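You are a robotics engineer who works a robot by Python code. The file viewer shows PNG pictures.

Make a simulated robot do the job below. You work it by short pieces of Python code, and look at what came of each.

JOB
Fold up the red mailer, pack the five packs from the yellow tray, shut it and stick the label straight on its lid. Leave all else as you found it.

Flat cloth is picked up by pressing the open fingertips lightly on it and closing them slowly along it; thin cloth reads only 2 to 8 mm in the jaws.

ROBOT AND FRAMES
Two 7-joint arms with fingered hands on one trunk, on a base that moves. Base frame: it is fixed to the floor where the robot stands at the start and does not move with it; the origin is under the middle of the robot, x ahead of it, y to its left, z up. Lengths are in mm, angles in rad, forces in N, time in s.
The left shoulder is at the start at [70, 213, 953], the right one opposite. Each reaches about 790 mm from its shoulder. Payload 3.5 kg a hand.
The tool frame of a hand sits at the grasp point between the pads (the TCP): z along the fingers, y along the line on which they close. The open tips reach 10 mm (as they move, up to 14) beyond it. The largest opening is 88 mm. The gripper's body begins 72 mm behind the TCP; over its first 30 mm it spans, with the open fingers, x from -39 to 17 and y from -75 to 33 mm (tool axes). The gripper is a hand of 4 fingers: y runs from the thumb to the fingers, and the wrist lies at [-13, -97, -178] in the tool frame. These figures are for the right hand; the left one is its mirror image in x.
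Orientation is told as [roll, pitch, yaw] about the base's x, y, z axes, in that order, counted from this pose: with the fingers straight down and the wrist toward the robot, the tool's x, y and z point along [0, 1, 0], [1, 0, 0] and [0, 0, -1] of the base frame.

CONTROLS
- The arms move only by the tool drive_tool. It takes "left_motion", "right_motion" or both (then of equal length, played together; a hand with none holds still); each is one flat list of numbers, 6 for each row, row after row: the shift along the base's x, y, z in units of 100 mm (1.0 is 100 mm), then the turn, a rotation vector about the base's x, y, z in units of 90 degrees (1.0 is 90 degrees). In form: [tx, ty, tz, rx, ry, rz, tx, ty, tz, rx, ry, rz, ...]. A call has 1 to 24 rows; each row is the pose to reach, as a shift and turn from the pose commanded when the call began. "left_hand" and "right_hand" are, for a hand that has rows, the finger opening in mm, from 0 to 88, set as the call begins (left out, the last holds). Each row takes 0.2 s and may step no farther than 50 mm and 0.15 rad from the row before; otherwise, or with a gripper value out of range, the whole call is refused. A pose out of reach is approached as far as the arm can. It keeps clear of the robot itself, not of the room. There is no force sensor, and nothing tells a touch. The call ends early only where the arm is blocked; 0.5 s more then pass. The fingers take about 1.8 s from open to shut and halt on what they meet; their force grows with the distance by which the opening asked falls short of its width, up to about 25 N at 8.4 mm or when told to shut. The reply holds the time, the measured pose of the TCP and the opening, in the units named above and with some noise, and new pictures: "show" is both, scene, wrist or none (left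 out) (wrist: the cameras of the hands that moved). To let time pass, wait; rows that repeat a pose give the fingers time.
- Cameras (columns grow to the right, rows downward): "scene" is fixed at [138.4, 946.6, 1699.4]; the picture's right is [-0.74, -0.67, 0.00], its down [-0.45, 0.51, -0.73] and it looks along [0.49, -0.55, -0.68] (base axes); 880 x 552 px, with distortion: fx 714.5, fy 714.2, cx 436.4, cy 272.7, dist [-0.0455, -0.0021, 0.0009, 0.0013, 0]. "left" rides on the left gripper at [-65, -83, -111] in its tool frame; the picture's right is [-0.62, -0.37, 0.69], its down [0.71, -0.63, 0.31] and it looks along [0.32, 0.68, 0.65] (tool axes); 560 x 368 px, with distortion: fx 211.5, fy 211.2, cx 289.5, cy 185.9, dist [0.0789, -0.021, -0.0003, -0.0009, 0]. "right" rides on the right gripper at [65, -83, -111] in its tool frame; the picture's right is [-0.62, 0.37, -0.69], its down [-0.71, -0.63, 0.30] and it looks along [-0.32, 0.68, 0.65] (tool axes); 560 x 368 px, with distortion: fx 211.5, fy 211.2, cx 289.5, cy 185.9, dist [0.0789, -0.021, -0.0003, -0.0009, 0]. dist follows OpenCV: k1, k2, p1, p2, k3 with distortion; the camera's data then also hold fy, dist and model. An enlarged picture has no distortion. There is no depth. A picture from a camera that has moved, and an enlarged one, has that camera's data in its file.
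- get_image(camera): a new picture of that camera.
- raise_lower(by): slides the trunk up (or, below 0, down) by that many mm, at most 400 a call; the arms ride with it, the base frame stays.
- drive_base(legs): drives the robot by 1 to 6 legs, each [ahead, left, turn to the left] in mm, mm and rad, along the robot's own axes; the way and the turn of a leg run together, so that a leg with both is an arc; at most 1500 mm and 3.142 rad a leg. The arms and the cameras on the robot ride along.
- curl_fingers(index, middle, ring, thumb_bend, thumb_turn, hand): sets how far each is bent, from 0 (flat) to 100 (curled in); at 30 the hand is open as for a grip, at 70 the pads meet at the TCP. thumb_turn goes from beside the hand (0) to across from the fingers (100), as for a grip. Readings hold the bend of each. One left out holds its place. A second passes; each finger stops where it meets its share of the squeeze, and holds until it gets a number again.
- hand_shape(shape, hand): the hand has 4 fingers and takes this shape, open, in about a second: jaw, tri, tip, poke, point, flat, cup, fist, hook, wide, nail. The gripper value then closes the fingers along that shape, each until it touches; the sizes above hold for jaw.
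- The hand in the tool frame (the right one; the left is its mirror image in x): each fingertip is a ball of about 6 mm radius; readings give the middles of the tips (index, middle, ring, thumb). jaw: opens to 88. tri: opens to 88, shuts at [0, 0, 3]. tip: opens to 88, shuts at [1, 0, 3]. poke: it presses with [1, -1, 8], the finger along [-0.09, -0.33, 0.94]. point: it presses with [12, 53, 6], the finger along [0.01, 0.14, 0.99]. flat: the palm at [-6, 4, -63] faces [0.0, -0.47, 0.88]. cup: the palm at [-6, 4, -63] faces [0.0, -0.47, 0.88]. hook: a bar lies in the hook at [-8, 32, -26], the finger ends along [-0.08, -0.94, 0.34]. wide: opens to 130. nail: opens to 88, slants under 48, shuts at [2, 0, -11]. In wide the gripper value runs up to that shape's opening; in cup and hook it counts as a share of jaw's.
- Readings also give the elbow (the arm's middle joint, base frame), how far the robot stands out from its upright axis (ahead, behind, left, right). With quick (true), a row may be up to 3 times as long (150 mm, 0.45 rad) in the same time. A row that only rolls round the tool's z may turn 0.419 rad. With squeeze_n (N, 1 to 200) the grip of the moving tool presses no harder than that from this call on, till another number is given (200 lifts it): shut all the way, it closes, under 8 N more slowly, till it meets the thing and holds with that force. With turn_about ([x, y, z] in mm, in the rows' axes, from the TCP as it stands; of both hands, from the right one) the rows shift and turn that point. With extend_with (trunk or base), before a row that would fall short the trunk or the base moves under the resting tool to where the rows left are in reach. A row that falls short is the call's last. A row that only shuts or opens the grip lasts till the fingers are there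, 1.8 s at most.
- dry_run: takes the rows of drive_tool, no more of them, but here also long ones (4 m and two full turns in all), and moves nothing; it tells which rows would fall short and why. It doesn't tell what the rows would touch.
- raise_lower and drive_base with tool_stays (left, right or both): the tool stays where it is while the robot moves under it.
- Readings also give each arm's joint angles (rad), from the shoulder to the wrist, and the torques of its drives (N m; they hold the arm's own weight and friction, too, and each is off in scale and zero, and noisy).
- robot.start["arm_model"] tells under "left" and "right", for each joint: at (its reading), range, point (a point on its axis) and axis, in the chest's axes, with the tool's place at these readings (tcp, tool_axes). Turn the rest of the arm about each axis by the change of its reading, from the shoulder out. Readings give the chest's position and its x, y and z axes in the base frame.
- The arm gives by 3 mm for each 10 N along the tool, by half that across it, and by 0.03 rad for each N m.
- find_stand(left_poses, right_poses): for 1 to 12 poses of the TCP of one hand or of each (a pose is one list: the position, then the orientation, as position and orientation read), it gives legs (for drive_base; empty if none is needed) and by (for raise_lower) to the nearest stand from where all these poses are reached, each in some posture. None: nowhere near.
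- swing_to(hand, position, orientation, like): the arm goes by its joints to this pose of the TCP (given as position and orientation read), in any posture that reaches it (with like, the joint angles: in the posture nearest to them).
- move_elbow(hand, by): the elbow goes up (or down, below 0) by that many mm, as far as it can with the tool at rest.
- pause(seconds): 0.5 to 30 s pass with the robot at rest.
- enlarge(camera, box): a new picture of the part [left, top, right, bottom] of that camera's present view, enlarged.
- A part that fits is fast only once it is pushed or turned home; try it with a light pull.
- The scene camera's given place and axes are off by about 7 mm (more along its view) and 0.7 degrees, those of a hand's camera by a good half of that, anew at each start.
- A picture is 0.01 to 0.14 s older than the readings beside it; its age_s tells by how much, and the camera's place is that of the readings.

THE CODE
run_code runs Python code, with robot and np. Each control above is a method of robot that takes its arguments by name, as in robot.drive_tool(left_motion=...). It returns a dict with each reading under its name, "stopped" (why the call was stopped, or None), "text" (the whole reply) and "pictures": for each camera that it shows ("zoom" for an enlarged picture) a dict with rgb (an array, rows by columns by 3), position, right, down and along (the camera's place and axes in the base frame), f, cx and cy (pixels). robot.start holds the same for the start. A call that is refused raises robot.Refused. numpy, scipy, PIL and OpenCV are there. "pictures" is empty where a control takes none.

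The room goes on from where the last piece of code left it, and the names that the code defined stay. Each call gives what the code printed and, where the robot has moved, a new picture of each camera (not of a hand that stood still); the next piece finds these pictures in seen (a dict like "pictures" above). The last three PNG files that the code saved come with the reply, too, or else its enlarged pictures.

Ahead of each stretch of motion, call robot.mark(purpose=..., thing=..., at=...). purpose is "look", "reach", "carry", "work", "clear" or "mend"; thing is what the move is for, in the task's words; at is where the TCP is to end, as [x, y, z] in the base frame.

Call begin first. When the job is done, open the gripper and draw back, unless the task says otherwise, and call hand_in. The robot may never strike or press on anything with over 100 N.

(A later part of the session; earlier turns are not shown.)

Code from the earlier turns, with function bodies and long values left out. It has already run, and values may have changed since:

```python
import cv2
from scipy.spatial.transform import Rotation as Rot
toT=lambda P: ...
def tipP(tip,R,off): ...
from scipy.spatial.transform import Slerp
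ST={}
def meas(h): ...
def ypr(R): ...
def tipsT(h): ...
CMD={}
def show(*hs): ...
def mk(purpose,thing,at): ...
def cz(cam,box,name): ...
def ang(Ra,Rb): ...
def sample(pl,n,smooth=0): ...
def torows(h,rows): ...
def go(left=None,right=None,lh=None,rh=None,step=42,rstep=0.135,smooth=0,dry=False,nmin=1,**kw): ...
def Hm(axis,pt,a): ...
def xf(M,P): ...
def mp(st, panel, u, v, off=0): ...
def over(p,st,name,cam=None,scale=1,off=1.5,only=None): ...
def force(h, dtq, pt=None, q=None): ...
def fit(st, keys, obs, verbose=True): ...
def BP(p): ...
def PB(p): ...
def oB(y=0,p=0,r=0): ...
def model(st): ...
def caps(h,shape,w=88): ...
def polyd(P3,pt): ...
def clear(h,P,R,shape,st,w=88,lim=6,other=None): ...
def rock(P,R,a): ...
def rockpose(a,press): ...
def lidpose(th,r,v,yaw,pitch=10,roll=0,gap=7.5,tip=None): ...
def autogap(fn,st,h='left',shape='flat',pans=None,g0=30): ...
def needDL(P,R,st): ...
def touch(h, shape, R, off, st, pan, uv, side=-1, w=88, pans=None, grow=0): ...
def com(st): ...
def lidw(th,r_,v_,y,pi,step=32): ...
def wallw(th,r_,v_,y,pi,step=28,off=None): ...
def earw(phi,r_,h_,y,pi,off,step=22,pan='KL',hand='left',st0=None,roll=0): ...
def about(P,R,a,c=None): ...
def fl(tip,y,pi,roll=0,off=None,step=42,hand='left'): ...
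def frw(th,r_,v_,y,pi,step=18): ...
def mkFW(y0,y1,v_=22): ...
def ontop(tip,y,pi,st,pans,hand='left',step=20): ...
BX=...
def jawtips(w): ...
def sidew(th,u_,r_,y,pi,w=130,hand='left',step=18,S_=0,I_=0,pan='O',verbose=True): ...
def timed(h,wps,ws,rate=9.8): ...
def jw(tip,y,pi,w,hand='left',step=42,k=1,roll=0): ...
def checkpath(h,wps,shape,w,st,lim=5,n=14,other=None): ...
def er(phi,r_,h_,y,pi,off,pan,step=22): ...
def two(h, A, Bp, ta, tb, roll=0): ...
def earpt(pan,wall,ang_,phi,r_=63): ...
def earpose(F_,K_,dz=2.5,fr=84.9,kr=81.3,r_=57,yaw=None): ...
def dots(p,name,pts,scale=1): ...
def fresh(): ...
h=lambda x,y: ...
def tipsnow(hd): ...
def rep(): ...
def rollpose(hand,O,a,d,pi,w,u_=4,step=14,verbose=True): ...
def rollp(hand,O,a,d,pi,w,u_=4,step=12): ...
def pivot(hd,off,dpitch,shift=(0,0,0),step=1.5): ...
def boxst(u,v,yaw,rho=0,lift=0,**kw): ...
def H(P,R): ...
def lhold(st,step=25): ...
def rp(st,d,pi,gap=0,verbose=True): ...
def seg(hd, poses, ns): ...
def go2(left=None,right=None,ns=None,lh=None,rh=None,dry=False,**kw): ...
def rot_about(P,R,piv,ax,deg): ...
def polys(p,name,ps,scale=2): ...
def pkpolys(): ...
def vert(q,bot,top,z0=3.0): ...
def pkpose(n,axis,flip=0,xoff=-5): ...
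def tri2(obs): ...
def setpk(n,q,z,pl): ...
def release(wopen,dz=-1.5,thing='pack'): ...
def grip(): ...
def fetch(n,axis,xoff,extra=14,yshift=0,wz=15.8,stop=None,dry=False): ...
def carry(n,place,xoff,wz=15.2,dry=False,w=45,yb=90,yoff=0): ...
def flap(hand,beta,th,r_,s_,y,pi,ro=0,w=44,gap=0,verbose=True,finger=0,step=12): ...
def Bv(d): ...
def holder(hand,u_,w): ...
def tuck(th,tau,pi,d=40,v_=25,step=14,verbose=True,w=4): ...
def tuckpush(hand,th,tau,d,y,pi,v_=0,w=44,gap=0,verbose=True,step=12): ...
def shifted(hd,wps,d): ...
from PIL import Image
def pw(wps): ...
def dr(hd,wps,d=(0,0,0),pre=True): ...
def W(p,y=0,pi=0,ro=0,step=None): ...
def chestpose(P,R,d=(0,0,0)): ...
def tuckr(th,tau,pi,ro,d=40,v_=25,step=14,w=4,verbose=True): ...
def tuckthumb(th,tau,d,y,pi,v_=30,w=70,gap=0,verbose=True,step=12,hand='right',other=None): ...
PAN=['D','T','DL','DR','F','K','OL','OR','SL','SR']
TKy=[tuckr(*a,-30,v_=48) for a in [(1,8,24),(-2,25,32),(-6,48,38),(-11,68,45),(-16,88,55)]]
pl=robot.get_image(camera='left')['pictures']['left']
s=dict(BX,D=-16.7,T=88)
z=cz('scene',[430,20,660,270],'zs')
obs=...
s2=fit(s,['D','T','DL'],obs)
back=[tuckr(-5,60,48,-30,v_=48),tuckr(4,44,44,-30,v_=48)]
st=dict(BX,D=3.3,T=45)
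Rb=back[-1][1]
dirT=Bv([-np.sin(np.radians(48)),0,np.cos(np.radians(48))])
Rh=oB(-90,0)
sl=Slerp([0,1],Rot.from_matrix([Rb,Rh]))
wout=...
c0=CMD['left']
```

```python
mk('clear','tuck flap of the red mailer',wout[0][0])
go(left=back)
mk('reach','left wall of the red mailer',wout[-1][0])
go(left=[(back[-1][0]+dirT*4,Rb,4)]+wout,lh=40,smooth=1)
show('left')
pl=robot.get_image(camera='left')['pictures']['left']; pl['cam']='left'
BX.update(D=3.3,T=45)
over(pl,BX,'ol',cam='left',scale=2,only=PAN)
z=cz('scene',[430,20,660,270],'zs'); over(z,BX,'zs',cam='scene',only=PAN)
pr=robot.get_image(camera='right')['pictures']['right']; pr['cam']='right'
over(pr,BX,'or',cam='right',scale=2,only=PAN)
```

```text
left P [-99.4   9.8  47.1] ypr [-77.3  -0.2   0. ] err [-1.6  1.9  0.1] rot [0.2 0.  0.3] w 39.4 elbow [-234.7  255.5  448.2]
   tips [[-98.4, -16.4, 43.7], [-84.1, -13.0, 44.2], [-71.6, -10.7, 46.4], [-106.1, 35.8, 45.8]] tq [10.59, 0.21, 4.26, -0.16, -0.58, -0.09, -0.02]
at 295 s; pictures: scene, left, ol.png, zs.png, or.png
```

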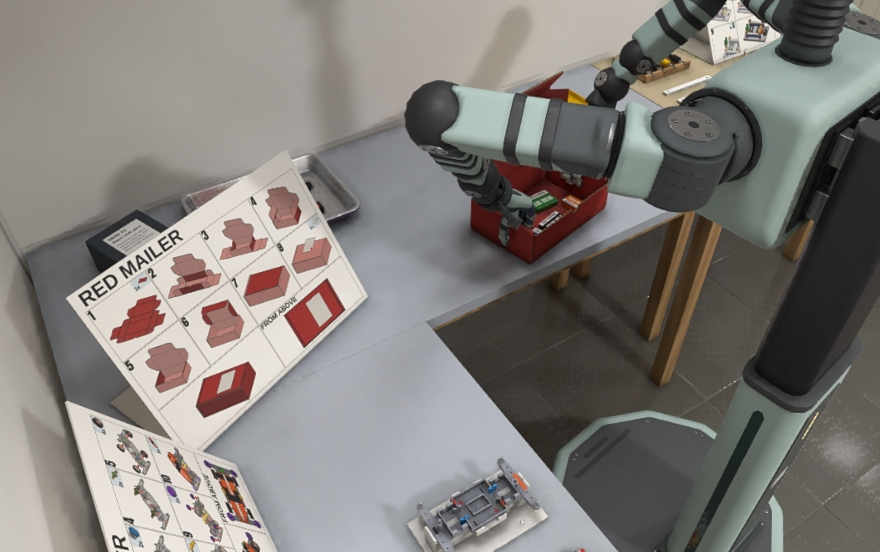

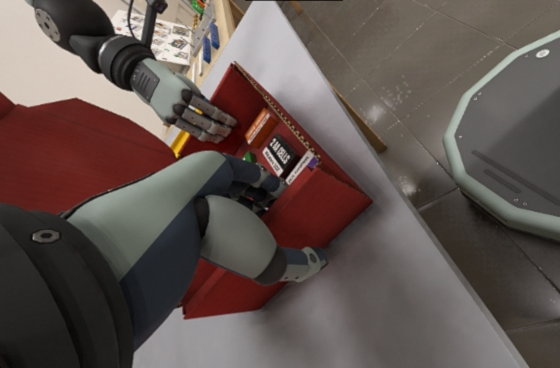

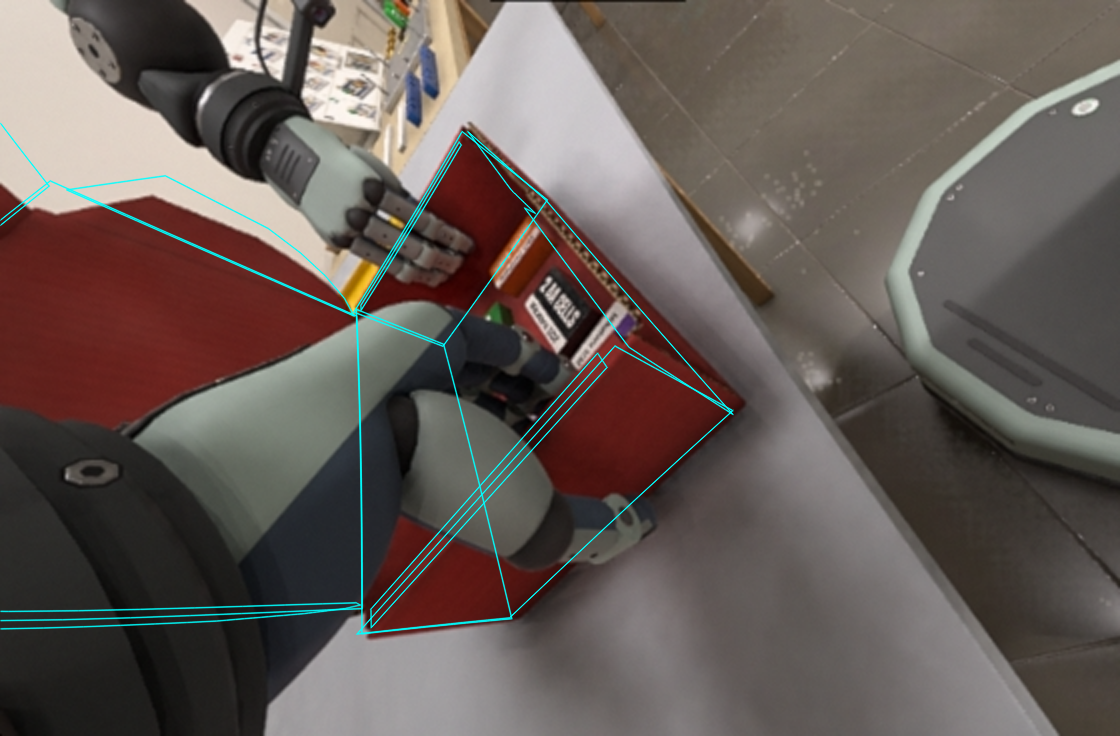

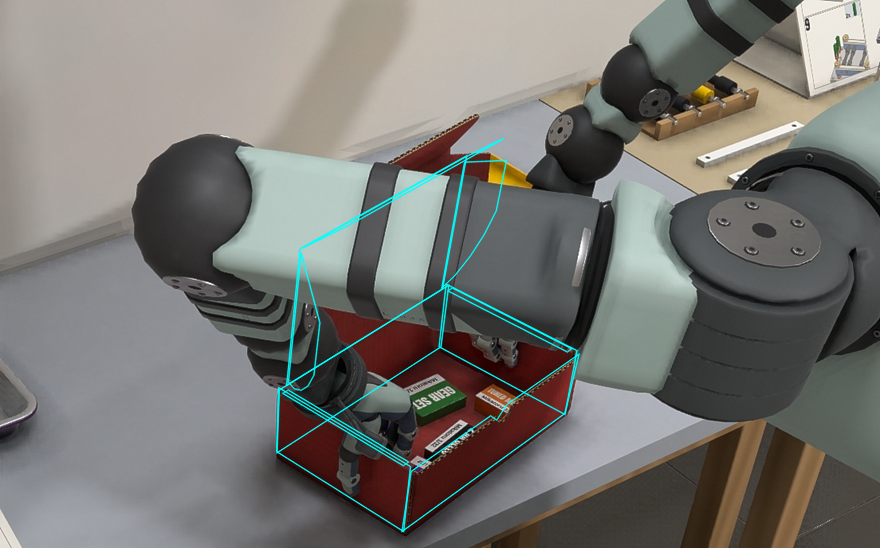

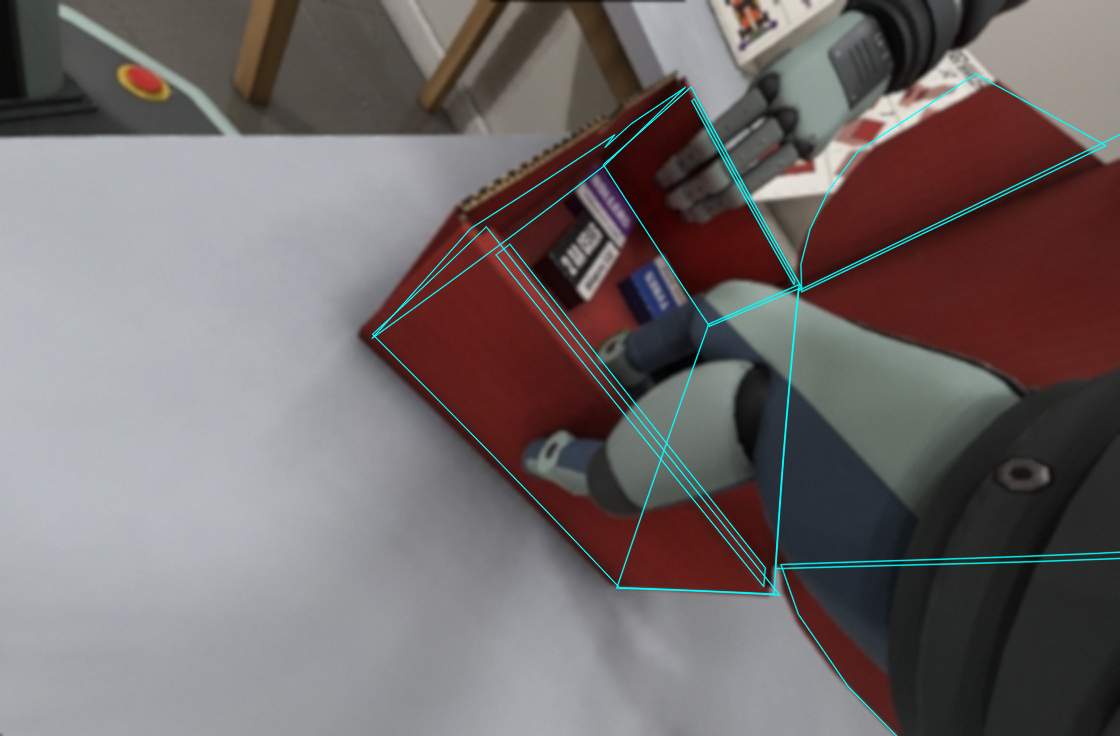

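```python
obs=[(z,'T',(362,-94,0),(477,115)),(z,'DR',(270.5,-173,0),(489,153)),(z,'base',(-79,120,-1.5),(408,534)),(z,'base',(79,120,-1.5),(277,456)),(z,'F',(-149.3,-119,0),(579,351)),(z,'base',(-79,-120,-1.5),(568,413)),
(pl,'base',(-79,120.5,-1.5),h(744,405)),(pl,'base',(79,120.5,-1.5),h(513,619)),(pl,'F',(-149.3,-119,0),h(468,124)),(pl,'DR',(270.5,-173,0),h(154,197)),(pl,'DR',(294,-108,0),h(55,213)),
(pr,'base',(-79,-120.5,-1.5),h(360,334)),(pr,'DL',(270.5,173,1.5),h(993,80)),(pr,'F',(-149.3,119,0),h(679,76))]
s=fit(BX,['u','v','yaw','D','DL','DR','T'],obs)
over(pl,s,'ol',cam='left',scale=2,only=PAN);over(z,s,'zs',cam='scene',only=PAN)
```

```text
{'u': -37.6, 'v': -98.8, 'yaw': 13.4, 'F': 87.5, 'K': 90.7, 'D': -2.2, 'DL': 55.5, 'roll': 0, 'KL': 90, 'T': 34.3, 'tilt': 0, 'FL': 90, 'OL': 90, 'SL': 90, 'IL': 90, 'FR': 90, 'KR': 90, 'OR': 90, 'SR': 90, 'IR': 90, 'DR': -1.9, 'w': 0} 
res mm [[0.5, -0.4], [1.2, 0.0], [-0.2, 1.4], [-0.5, -0.6], [2.1, 2.3], [0.2, 1.1], [0.8, -0.9], [1.9, 1.0], [0.3, 3.0], [0.4, 1.2], [1.1, 0.4], [-1.0, 1.8], [0.2, 0.0], [0.1, 1.8]]
at 295 s; pictures: ol.png, zs.png
```

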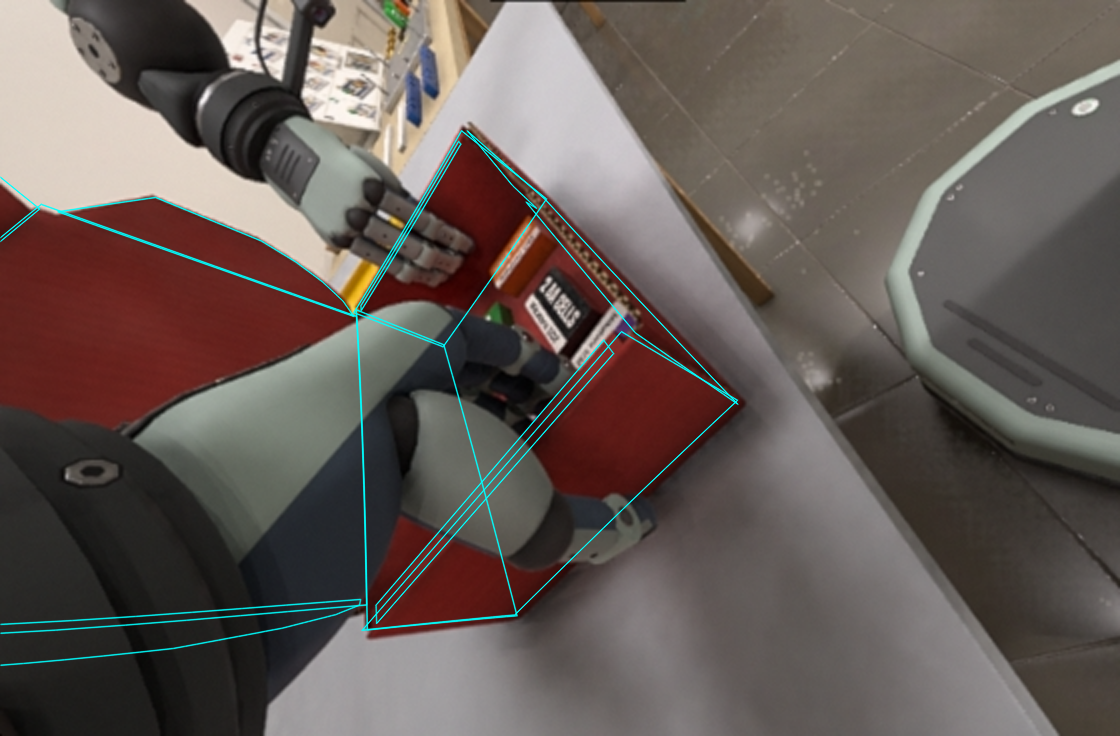

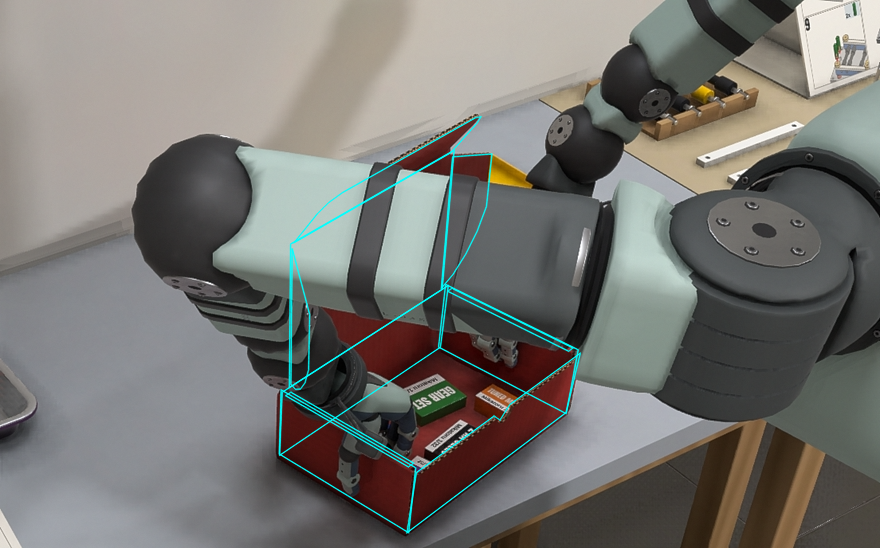

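```python
oldB=dict(BX)
BX.update(u=-37.6,v=-98.5,yaw=13.4,D=-2,T=34,DL=56,DR=-1)
print('left in B',PB(meas('left')[0]).round(1),PB(CMD['left'][0]).round(1),'right',PB(meas('right')[0]).round(1))
FR2=[flap('right',0,-1,50,72,90,15,8,gap=10),flap('right',28,1,50,72,88,15,5),flap('right',58,3,50,72,82,17,0),flap('right',82,3,50,72,74,19,0),flap('right',104,3,50,72,65,21,0)]
wr=[W([-10,-117,48],90,0,0,7),W([-10,-120,105],90,0),W([15,-205,135],90,8,3),W([75,-228,150],90,13,6),W([104,-212,151],90,15,8,25)]+FR2[:1]
checkpath('right',wr,'jaw',44,BX,lim=8,n=30,other=(*meas('left'),'left','jaw',4))
go(right=wr+FR2[1:],dry=True)
```

```text
left in B [-35.  119.6  47.1] [-34.  117.4  47. ] right [ -10.4 -113.7   39.6]
0 -1 index 7.5 TCP [ 101. -186.  144.] tip [  96. -158.  148.] {}
28 1 index 7.5 TCP [  63. -184.  144.] tip [  59. -156.  148.] {'index/DR': 0}
58 3 index 7.9 TCP [  36. -170.  142.] tip [  35. -141.  146.] {'index/DR': 0}
82 3 index 7.5 TCP [  22. -151.  141.] tip [  25. -122.  146.] {'index/DR': 0, 'middle/DR': 5}
104 3 index 7.5 TCP [  16. -130.  140.] tip [  23. -103.  146.] {'index/DR': 0, 'middle/DR': 2}
21 rows: every row is in reach
at 295 s; pictures: scene
```

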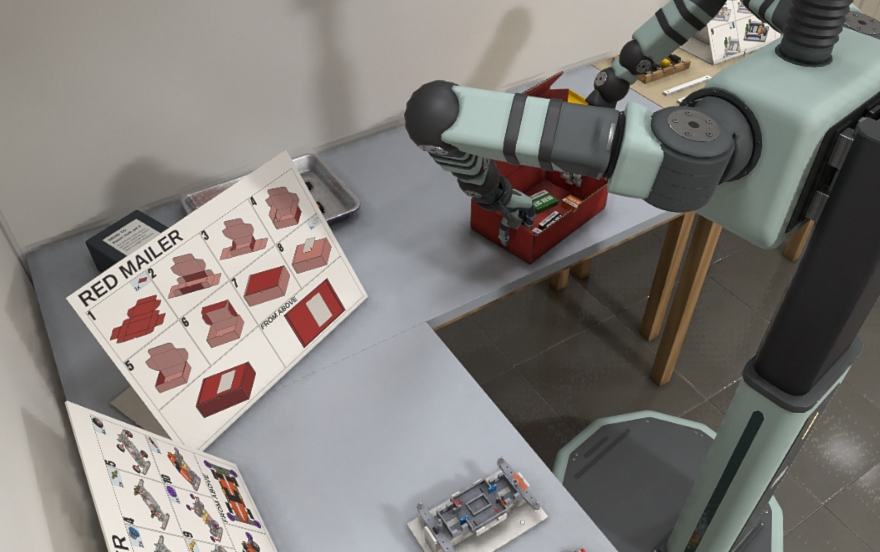

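```python
Rh=oB(-90,0); Ph=BP([-34,114.5,47])
mk('reach','left wall of the red mailer',Ph)
go(left=[(Ph,Rh)],lh=0,nmin=3)
print(ST['left_gripper_width'])
FR2=[flap('right',0,-1,50,76,90,15,8,gap=10,verbose=False),flap('right',28,1,50,76,88,15,5,verbose=False),flap('right',58,3,50,76,82,17,0,verbose=False),flap('right',82,3,50,76,74,19,0,verbose=False),flap('right',104,3,50,76,65,21,0,verbose=False)]
mk('reach','right dust flap of the red mailer',FR2[0][0])
Pr=CMD['right'][0]
go2(left=[(Ph-[0,0,6],Rh)],right=[(Pr+[0,0,7],CMD['right'][1])],ns=[2],rh=44)
print(ST['left_gripper_width'],ST['right_gripper_width'])
go(right=wr[1:-1]+[(FR2[0][0],FR2[0][1],20)],smooth=1)
show()
pl=robot.get_image(camera='left')['pictures']['left']; pl['cam']='left'
pr=robot.get_image(camera='right')['pictures']['right']; pr['cam']='right'
over(pl,BX,'ol',cam='left',scale=2,only=PAN); over(pr,BX,'or',cam='right',scale=2,only=PAN)
```

```text
14.9
3.3 20.0
left P [-96.3   5.8  44.4] ypr [-76.5   0.2   0.2] err [0.9 0.8 3.4] rot [-0.1 -0.2  0.1] w 3.3 elbow [-233.9  253.4  445.7]
   tips [[-99.2, -0.2, 41.0], [-86.4, 1.2, 42.3], [-73.1, 6.0, 44.0], [-98.3, 15.5, 42.9]] tq [8.83, -0.29, 2.42, -0.72, 0.01, 0.36, 0.05]
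right P [ 108.2 -252.5  152.3] ypr [103.8  15.2   8.1] err [4.  3.3 4.1] rot [0.1 0.2 0.4] w 44.2 elbow [ -97.2 -423.1  409.1]
   tips [[96.0, -226.2, 157.3], [109.3, -224.5, 155.1], [124.0, -220.1, 155.8], [114.6, -279.0, 143.0]] tq [18.6, -0.44, 2.65, -3.61, -0.64, -0.1, 0.14]
at 300 s; pictures: scene, right, left, ol.png, or.png
```

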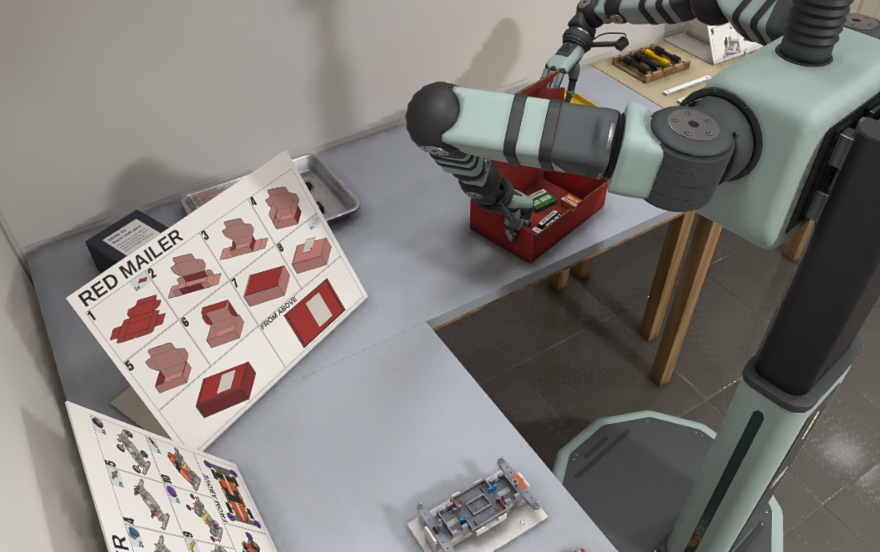

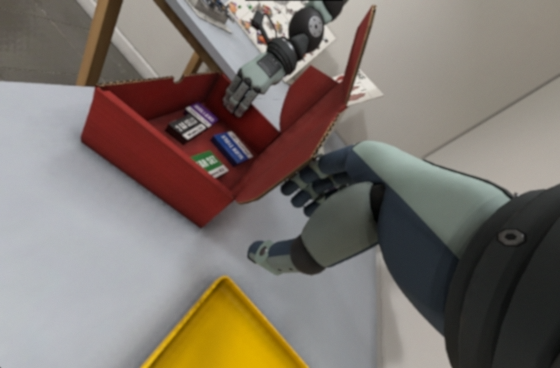

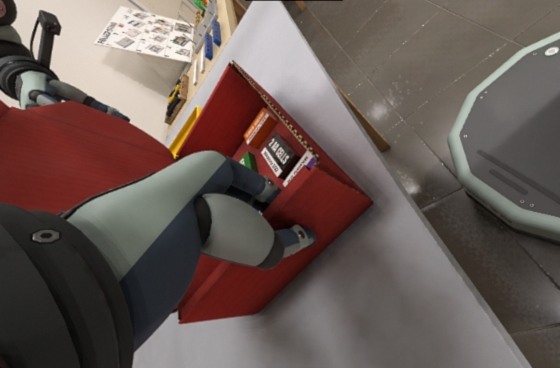

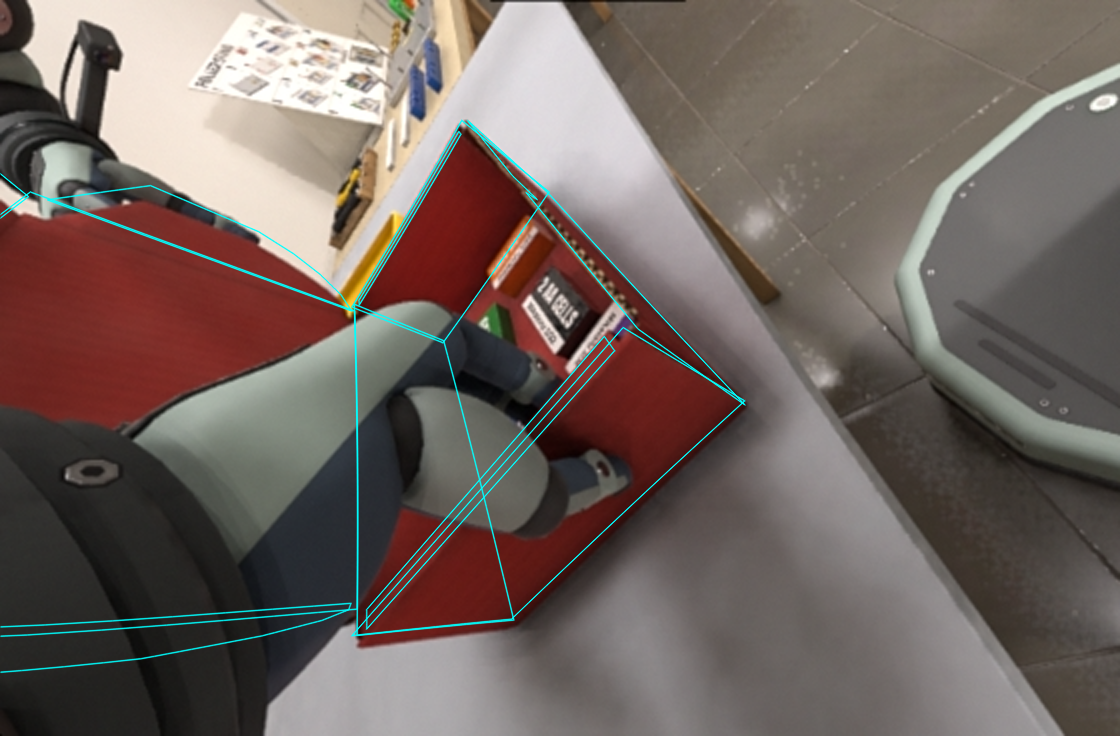

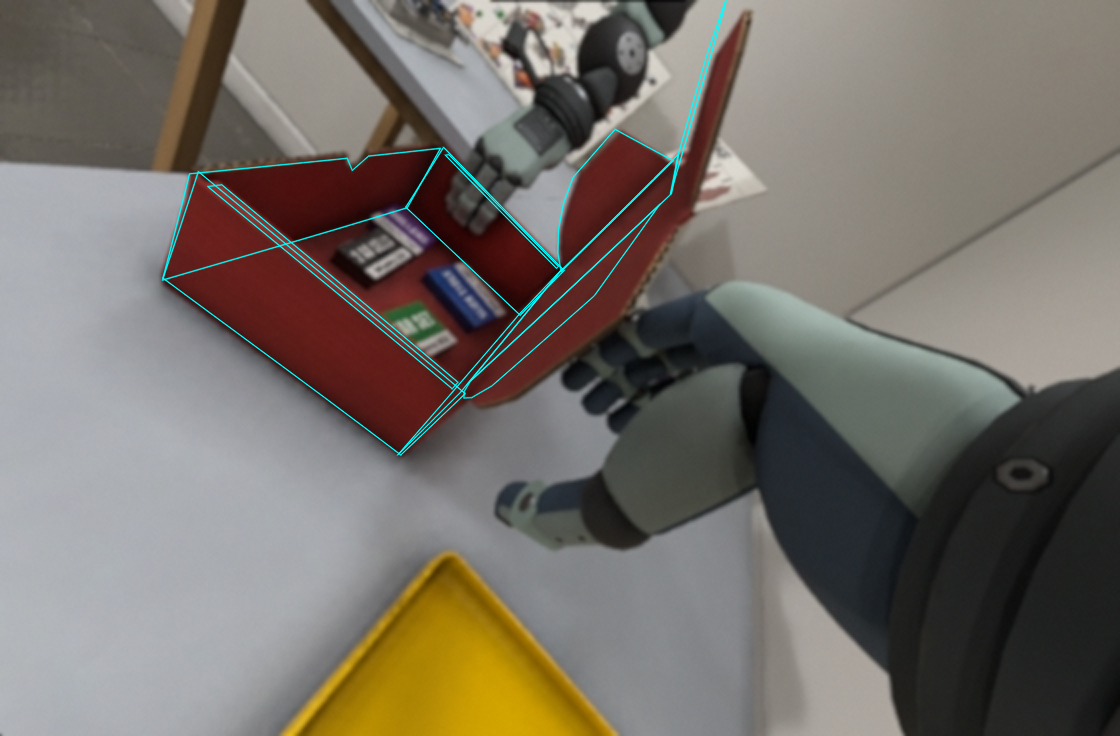

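```python
obs=[(pl,'base',(-79,120.5,-1.5),h(746,403)),(pl,'base',(79,120.5,-1.5),h(514,621)),(pl,'DR',(270.5,-173,0),h(137,202)),(pl,'DR',(294,-108,0),h(42,215)),
(pr,'base',(-79,-120.5,-1.5),h(163,279)),(pr,'base',(79,-120.5,-1.5),h(400,455)),(pr,'DL',(270.5,173,1.5),h(616,129)),(pr,'F',(-149.3,119,0),h(441,148)),(pr,'T',(362,-94,0),h(749,12)),(pr,'D',(300,-109.5,0),h(694,213))]
s=fit(BX,['u','v','yaw','D','DL','DR','T'],obs)
over(pr,s,'or',cam='right',scale=2,only=PAN)
print((tipsnow('right')-tipsT('right')).mean(0).round(1),(tipsnow('left')-tipsT('left')).mean(0).round(1))
print([PB(t).round(1).tolist() for t in tipsT('right')])
```

```text
{'u': -36.2, 'v': -97.6, 'yaw': 13.5, 'F': 87.5, 'K': 90.7, 'D': -4.3, 'DL': 64.3, 'roll': 0, 'KL': 90, 'T': 35.0, 'tilt': 0, 'FL': 90, 'OL': 90, 'SL': 90, 'IL': 90, 'FR': 90, 'KR': 90, 'OR': 90, 'SR': 90, 'IR': 90, 'DR': -5.7, 'w': 0} 
res mm [[2.2, 1.4], [-0.8, 3.8], [5.0, 1.4], [0.4, 0.1], [-2.9, 1.3], [0.7, 3.5], [0.5, -0.6], [-0.9, -0.3], [-0.6, 2.7], [-3.7, -1.0]]
[-2.7 -2.   0.6] [-1.3  0.5 -3.6]
[[100.3, -155.2, 157.3], [113.7, -156.6, 155.1], [129.1, -155.7, 155.8], [106.2, -210.9, 143.0]]
at 300 s; pictures: scene, or.png
```

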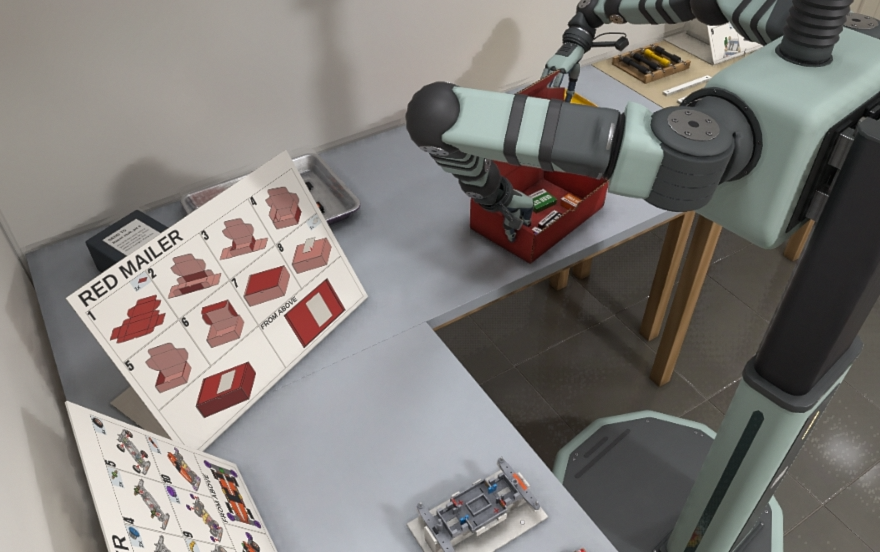

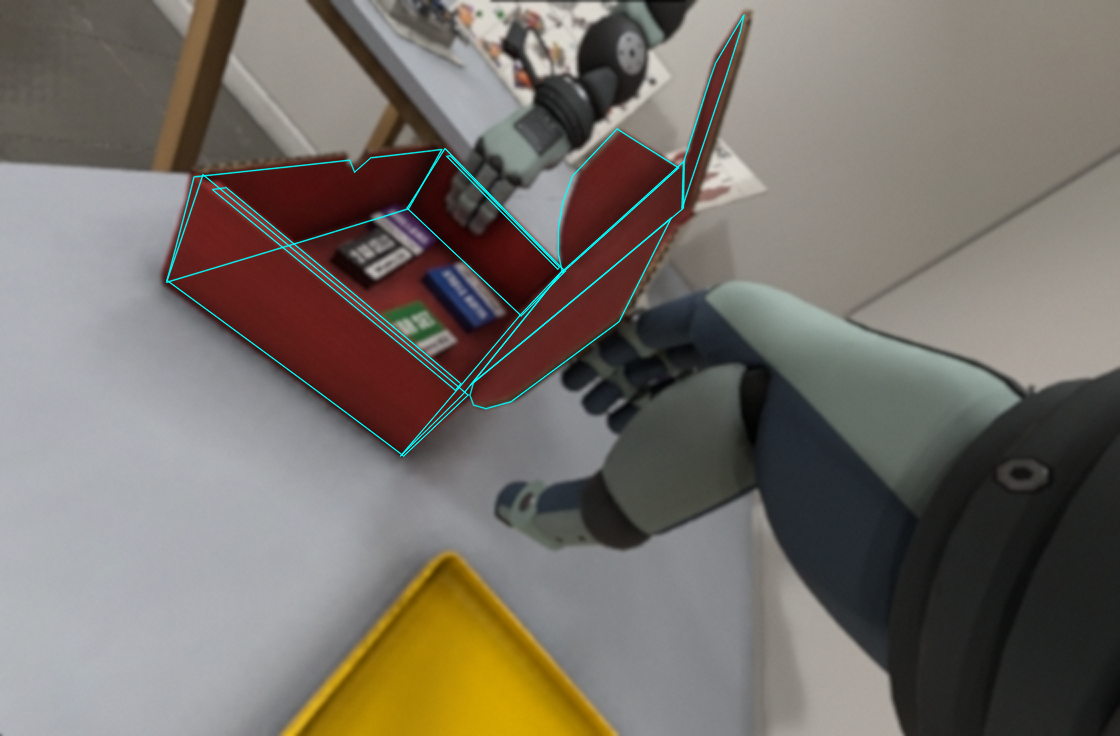

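```python
P_,R_=meas('right'); CMD['right']=(P_+[-2,-1.5,0.6],CMD['right'][1])
BX.update(u=-37,v=-98,yaw=13.5,D=-4,T=35,DL=57,DR=-6)
FR2=[flap('right',5,-1,49,78,90,15,8),flap('right',28,2,50,78,88,15,5),flap('right',58,4,50,78,82,17,0),flap('right',82,4,50,78,74,19,0),flap('right',105,4,50,78,65,21,0)]
mk('work','right dust flap of the red mailer',FR2[-1][0])
go(right=FR2,smooth=1)
show()
pl=robot.get_image(camera='left')['pictures']['left']; pl['cam']='left'
pr=robot.get_image(camera='right')['pictures']['right']; pr['cam']='right'
s=dict(BX,D=3.3,DR=103)
over(pl,s,'ol',cam='left',scale=2,only=PAN); over(pr,s,'or',cam='right',scale=2,only=PAN)
```

```text
5 -1 index 7.5 TCP [  87. -185.  150.] tip [  82. -157.  154.] {'index/DR': 0}
28 2 index 7.5 TCP [  62. -184.  150.] tip [  58. -156.  154.] {'index/DR': 0}
58 4 index 7.6 TCP [  34. -169.  147.] tip [  33. -141.  151.] {'index/DR': 0}
82 4 index 7.5 TCP [  20. -151.  146.] tip [  23. -122.  151.] {'index/DR': 0, 'middle/DR': 5}
105 4 index 7.5 TCP [  14. -130.  145.] tip [  22. -102.  151.] {'index/DR': 0, 'middle/DR': 2, 'ring/DR': 6}
left P [-97.4   4.7  43.7] ypr [-76.9   0.2   0.1] err [-0.2 -0.3  2.7] rot [-0.1 -0.2 -0.3] w 2.9 elbow [-230.8  252.   445.6]
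   tips [[-100.8, 1.0, 41.8], [-86.7, 0.3, 40.5], [-72.8, 1.0, 43.9], [-97.2, 16.6, 42.2]] tq [9.68, -0.04, 2.99, -0.95, -0.18, 0.68, 0.2]
right P [   6.4 -222.1  145.2] ypr [78.7 21.3  0.3] err [-0.8 -1.5  0.6] rot [0.3 0.3 0.3] w 46.4 elbow [-163.6 -560.4  451.7]
   tips [[6.3, -192.2, 153.2], [20.0, -196.6, 152.0], [34.5, -201.1, 154.6], [2.3, -249.1, 131.7]] tq [12.1, -2.69, 5.39, 0.95, -1.19, -0.5, 0.19]
at 302 s; pictures: scene, right, ol.png, or.png
```

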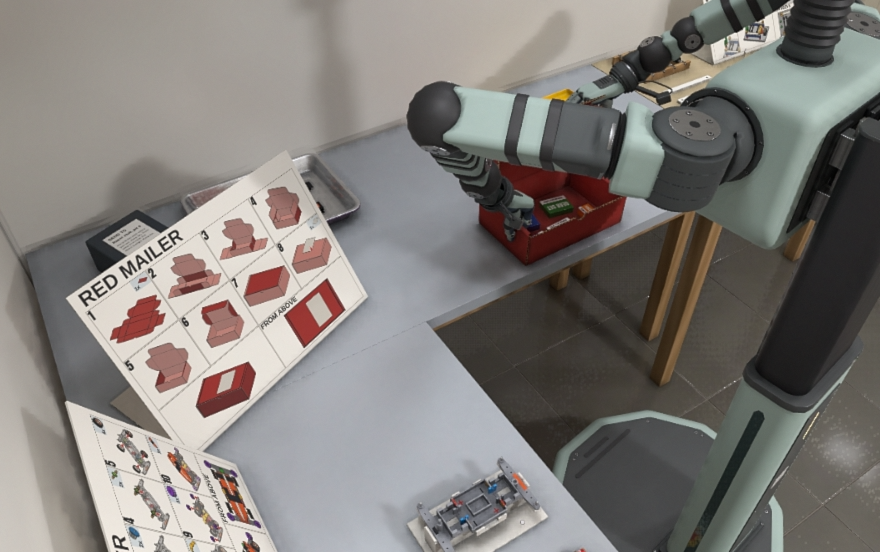

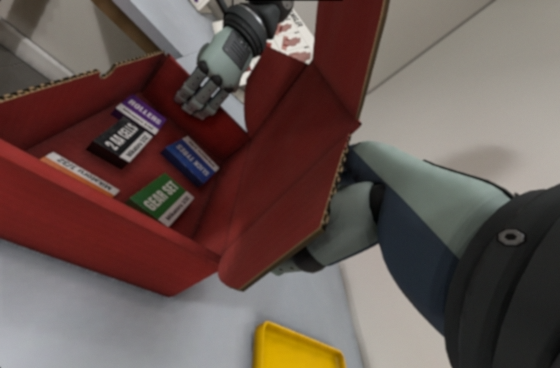

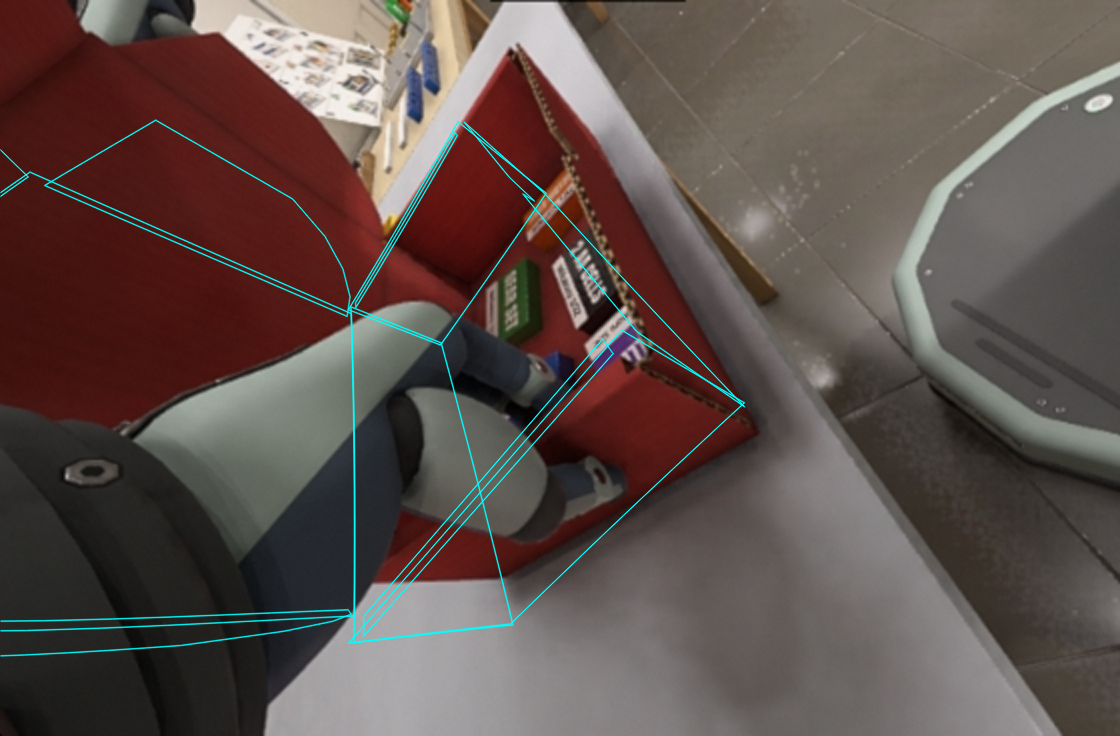

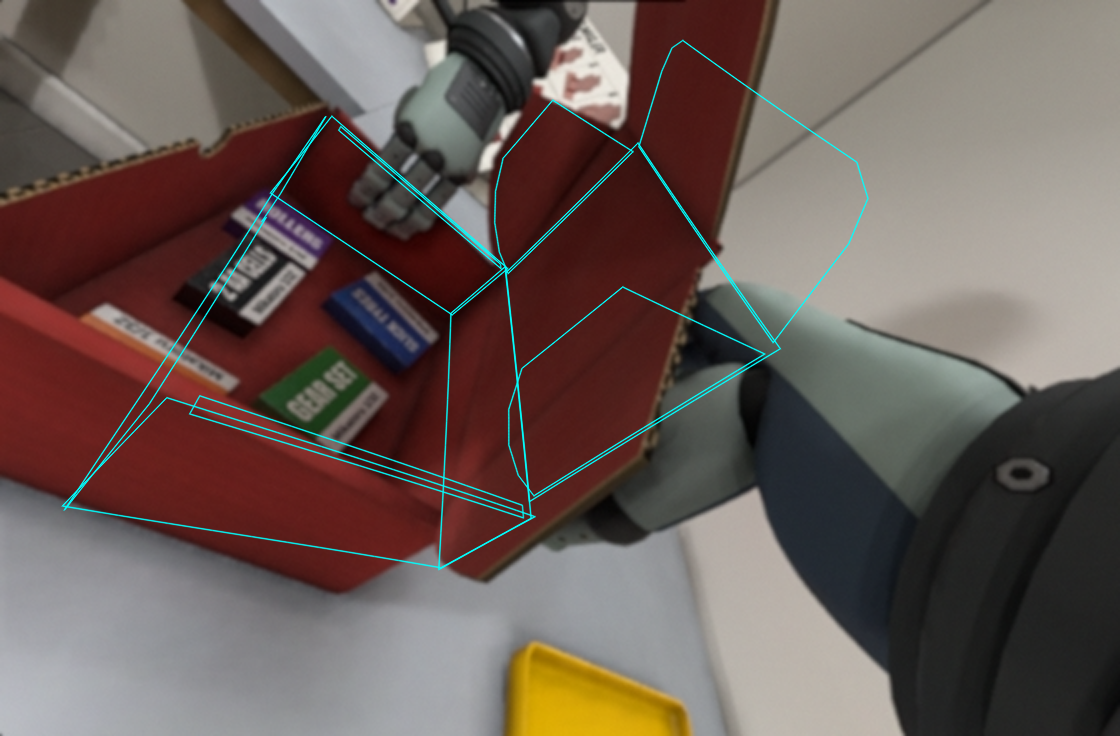

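```python
z=cz('scene',[430,60,680,290],'zs')
Image.fromarray(cv2.resize(pr['rgb'],None,fx=2,fy=2,interpolation=cv2.INTER_CUBIC)).save('or.png')
obs=[(pl,'base',(-79,120.5,-1.5),h(759,431)),(pl,'base',(79,120.5,-1.5),h(504,577)),(pl,'F',(-149.3,-119,0),h(516,45)),(pl,'DR',(270.5,-173,0),h(218,33)),(pl,'DR',(294,-108,0),h(108,45)),
(pr,'base',(79,-120.5,-1.5),h(342,592)),(pr,'DL',(270.5,173,1.5),h(538,88)),(pr,'F',(-149.3,119,0),h(325,104)),(pr,'D',(300,-109.5,0),h(720,246)),(pr,'DR',(270.5,-173,0),h(645,455))]
s=fit(dict(BX,u=-60,yaw=2,D=15,DR=20),['u','v','yaw','D','DL','DR'],obs)
over(pr,s,'or',cam='right',scale=2,only=PAN); over(pl,s,'ol',cam='left',scale=2,only=PAN); over(z,s,'zs',cam='scene',only=PAN)
```

```text
{'u': -63.4, 'v': -107.4, 'yaw': 1.2, 'F': 87.5, 'K': 90.7, 'D': 11.2, 'DL': 56.7, 'roll': 0, 'KL': 90, 'T': 35, 'tilt': 0, 'FL': 90, 'OL': 90, 'SL': 90, 'IL': 90, 'FR': 90, 'KR': 90, 'OR': 90, 'SR': 90, 'IR': 90, 'DR': 12.9, 'w': 0} 
res mm [[5.8, -1.9], [1.1, 1.6], [1.5, -1.6], [-1.0, 0.1], [-2.5, 0.9], [-0.3, 2.1], [-4.7, 6.6], [0.3, 2.0], [-1.9, 2.9], [-1.7, 1.1]]
at 302 s; pictures: or.png, ol.png, zs.png
```

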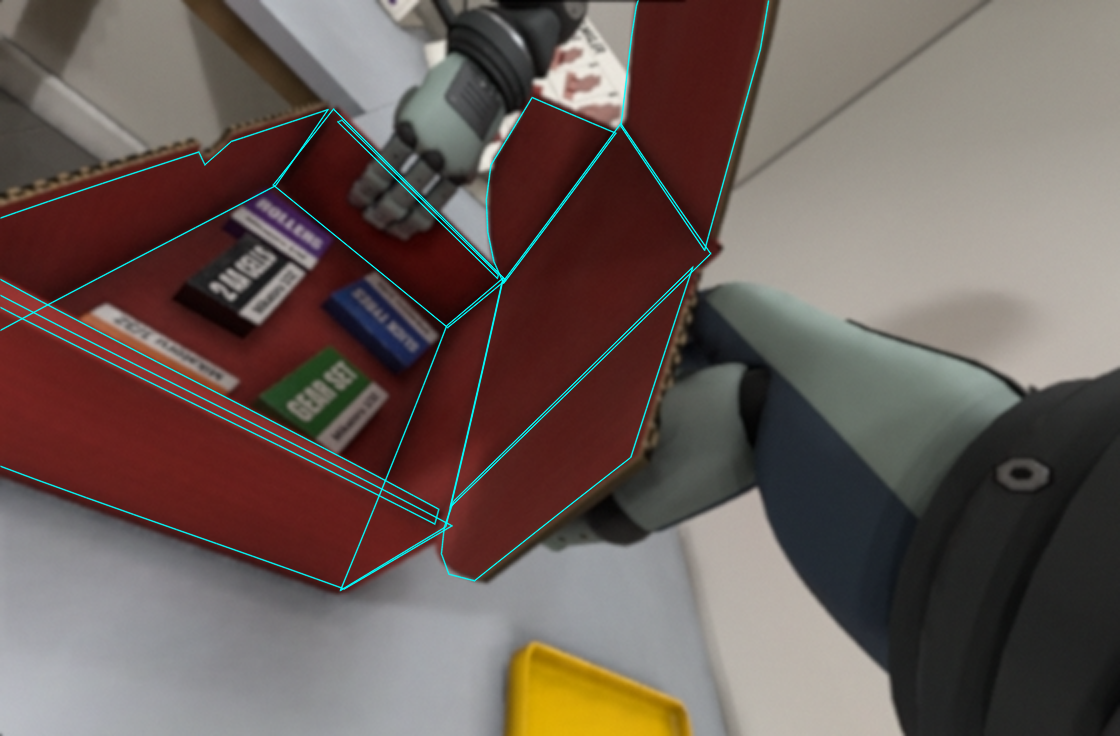

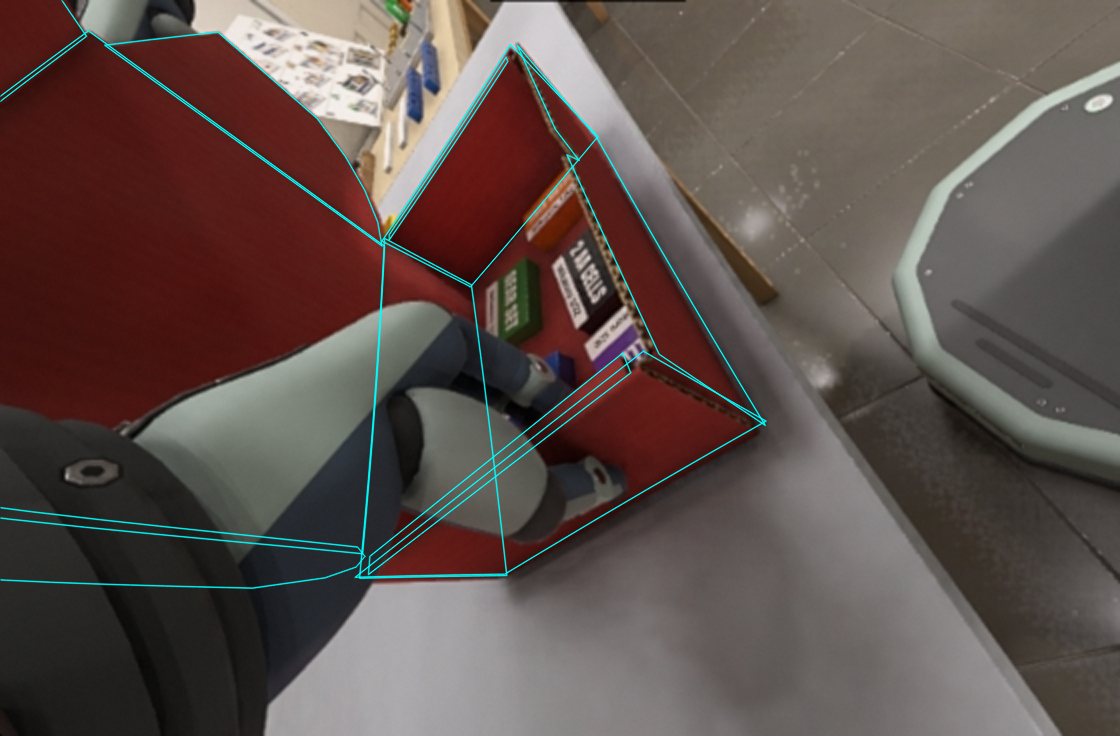

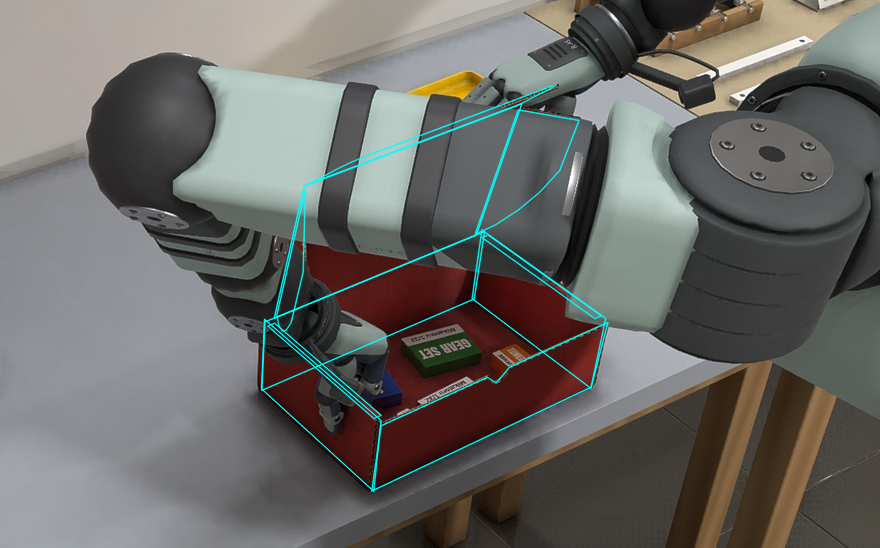

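```python
BX.update(u=-63.4,v=-107.4,yaw=1.2,D=9,DL=57,DR=10,T=35)
print('right',PB(CMD['right'][0]).round(1),ypr(CMD['right'][1]),'left',PB(CMD['left'][0]).round(1))
def fpinch(beta,th,lag=0,gam=55,s_=92,r_=48,back=0,w=4,step=12,verbose=True,st0=None):
    st=dict(st0 or BX,D=th+90-BX['K'],DR=beta)
    M=model(dict(st,DR=beta-lag))['DR'][0]; es,er,n=M[:3,0],-M[:3,1],M[:3,2]; g=np.radians(gam)
    y=-n; zt=-(np.cos(g)*es+np.sin(g)*er); R=np.c_[np.cross(y,zt),y,zt]
    P=tipP(mp(st,'DR',152+s_,-108-r_),R,[0,0,3+back])
    if verbose: print(beta,th,'TCP',PB(P).round(0),'wrist',PB(P+R@[-13,-97,-178]).round(0),{k:v for k,v in clear('right',P,R,'jaw',st,w=w,lim=10,other=(*meas('left'),'left','jaw',4)).items() if back or not k.endswith('/DR')})
    return (P,R,step)
pre=fpinch(8,8,back=42,w=60,step=40)
FP=[fpinch(8,8),fpinch(25,8,-8),fpinch(50,7,3),fpinch(78,6,18),fpinch(103,6,32)]
R0_=CMD['right'][1]; sl=Slerp([0,1],Rot.from_matrix([R0_,pre[1]]))
wm=[(CMD['right'][0]+Bv([14,-25,0]),R0_,20),(BP([84,-190,160]),sl(0.25).as_matrix()),(BP([70,-205,178]),sl(0.65).as_matrix()),pre]
checkpath('right',wm,'jaw',56,BX,lim=8,n=24)
go(right=wm+FP,dry=True)
```

```text
right [  68.2 -114.6  144.6] [78.5 21.   0. ] left [-31.4 113.1  41. ]
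8 8 TCP [  49. -192.  191.] wrist [ -80. -330.  266.] {}
8 8 TCP [  57. -158.  168.] wrist [ -72. -296.  242.] {}
25 8 TCP [  43. -154.  166.] wrist [-133. -229.  234.] {}
50 7 TCP [  27. -141.  165.] wrist [-161. -174.  234.] {}
78 6 TCP [  18. -119.  164.] wrist [-171. -112.  236.] {}
103 6 TCP [ 18. -98. 164.] wrist [-167.  -56.  237.] {}
right 0 [  73.4 -123.9  144.6] {'index/D': 3, 'index/DR': 3, 'thumb/DR': -1, 'thenar/DR': 2, 'palm/DR': 3}
right 1 [  78.6 -133.1  144.6] {'thumb/DR': 6}
25 rows: right hand would fall short: row 24 (row 24: the arm would meet the robot's body; short by 7.0 mm and 0.07 rad; the last pose is in reach with the trunk moved by -250.0 mm; with extend_with the robot looks for a place from which the rows are in reach)
at 302 s; pictures: scene
```

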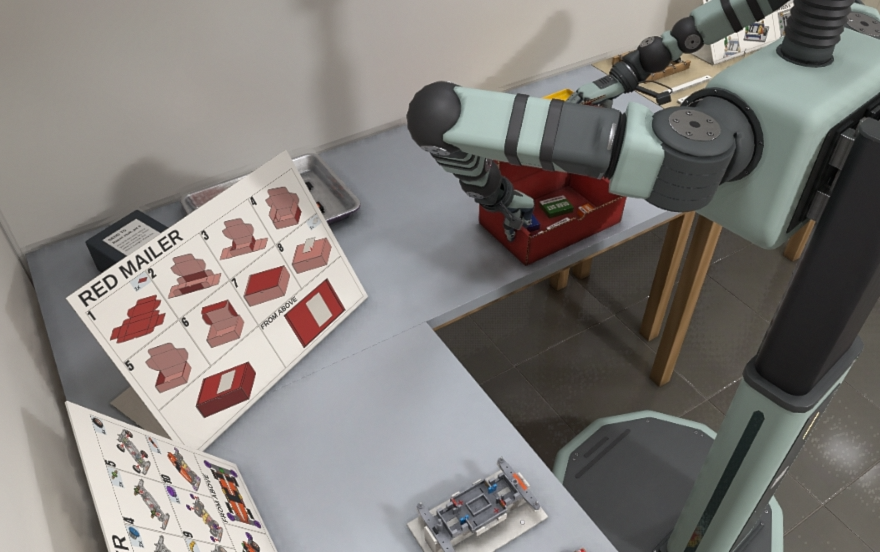

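```python
mk('mend','right dust flap of the red mailer',FP[0][0])
go(right=wm,rh=58,smooth=1)
show()
pl=robot.get_image(camera='left')['pictures']['left']; pl['cam']='left'
pr=robot.get_image(camera='right')['pictures']['right']; pr['cam']='right'
s=dict(BX,D=7.3,DR=8)
over(pl,s,'ol',cam='left',scale=2,only=PAN); over(pr,s,'or',cam='right',scale=2,only=PAN)
z=cz('scene',[430,60,680,290],'zs'); over(z,s,'zs',cam='scene',only=PAN)
```

```text
left P [-97.7   5.5  43.6] ypr [-76.6   0.1  -0. ] err [-0.5  0.5  2.6] rot [-0.1 -0.  -0. ] w 2.3 elbow [-233.2  251.   444.9]
   tips [[-103.7, -0.5, 39.9], [-87.0, 1.0, 40.4], [-73.6, 2.1, 44.6], [-99.7, 16.5, 41.9]] tq [9.26, -0.18, 3.1, -0.41, -0.16, 0.28, 0.13]
right P [  -9.9 -298.   191.4] ypr [-6.7  8.3 56.5] err [0.5 0.4 0.1] rot [ 0.3 -0.4  0.2] w 58.8 elbow [-281.6 -641.3  419.5]
   tips [[25.0, -295.6, 198.2], [25.8, -304.3, 186.8], [25.5, -315.5, 177.3], [-45.3, -290.9, 184.7]] tq [6.86, -1.44, 4.5, 1.33, -1.34, -0.11, 0.06]
at 306 s; pictures: scene, right, ol.png, or.png, zs.png
```

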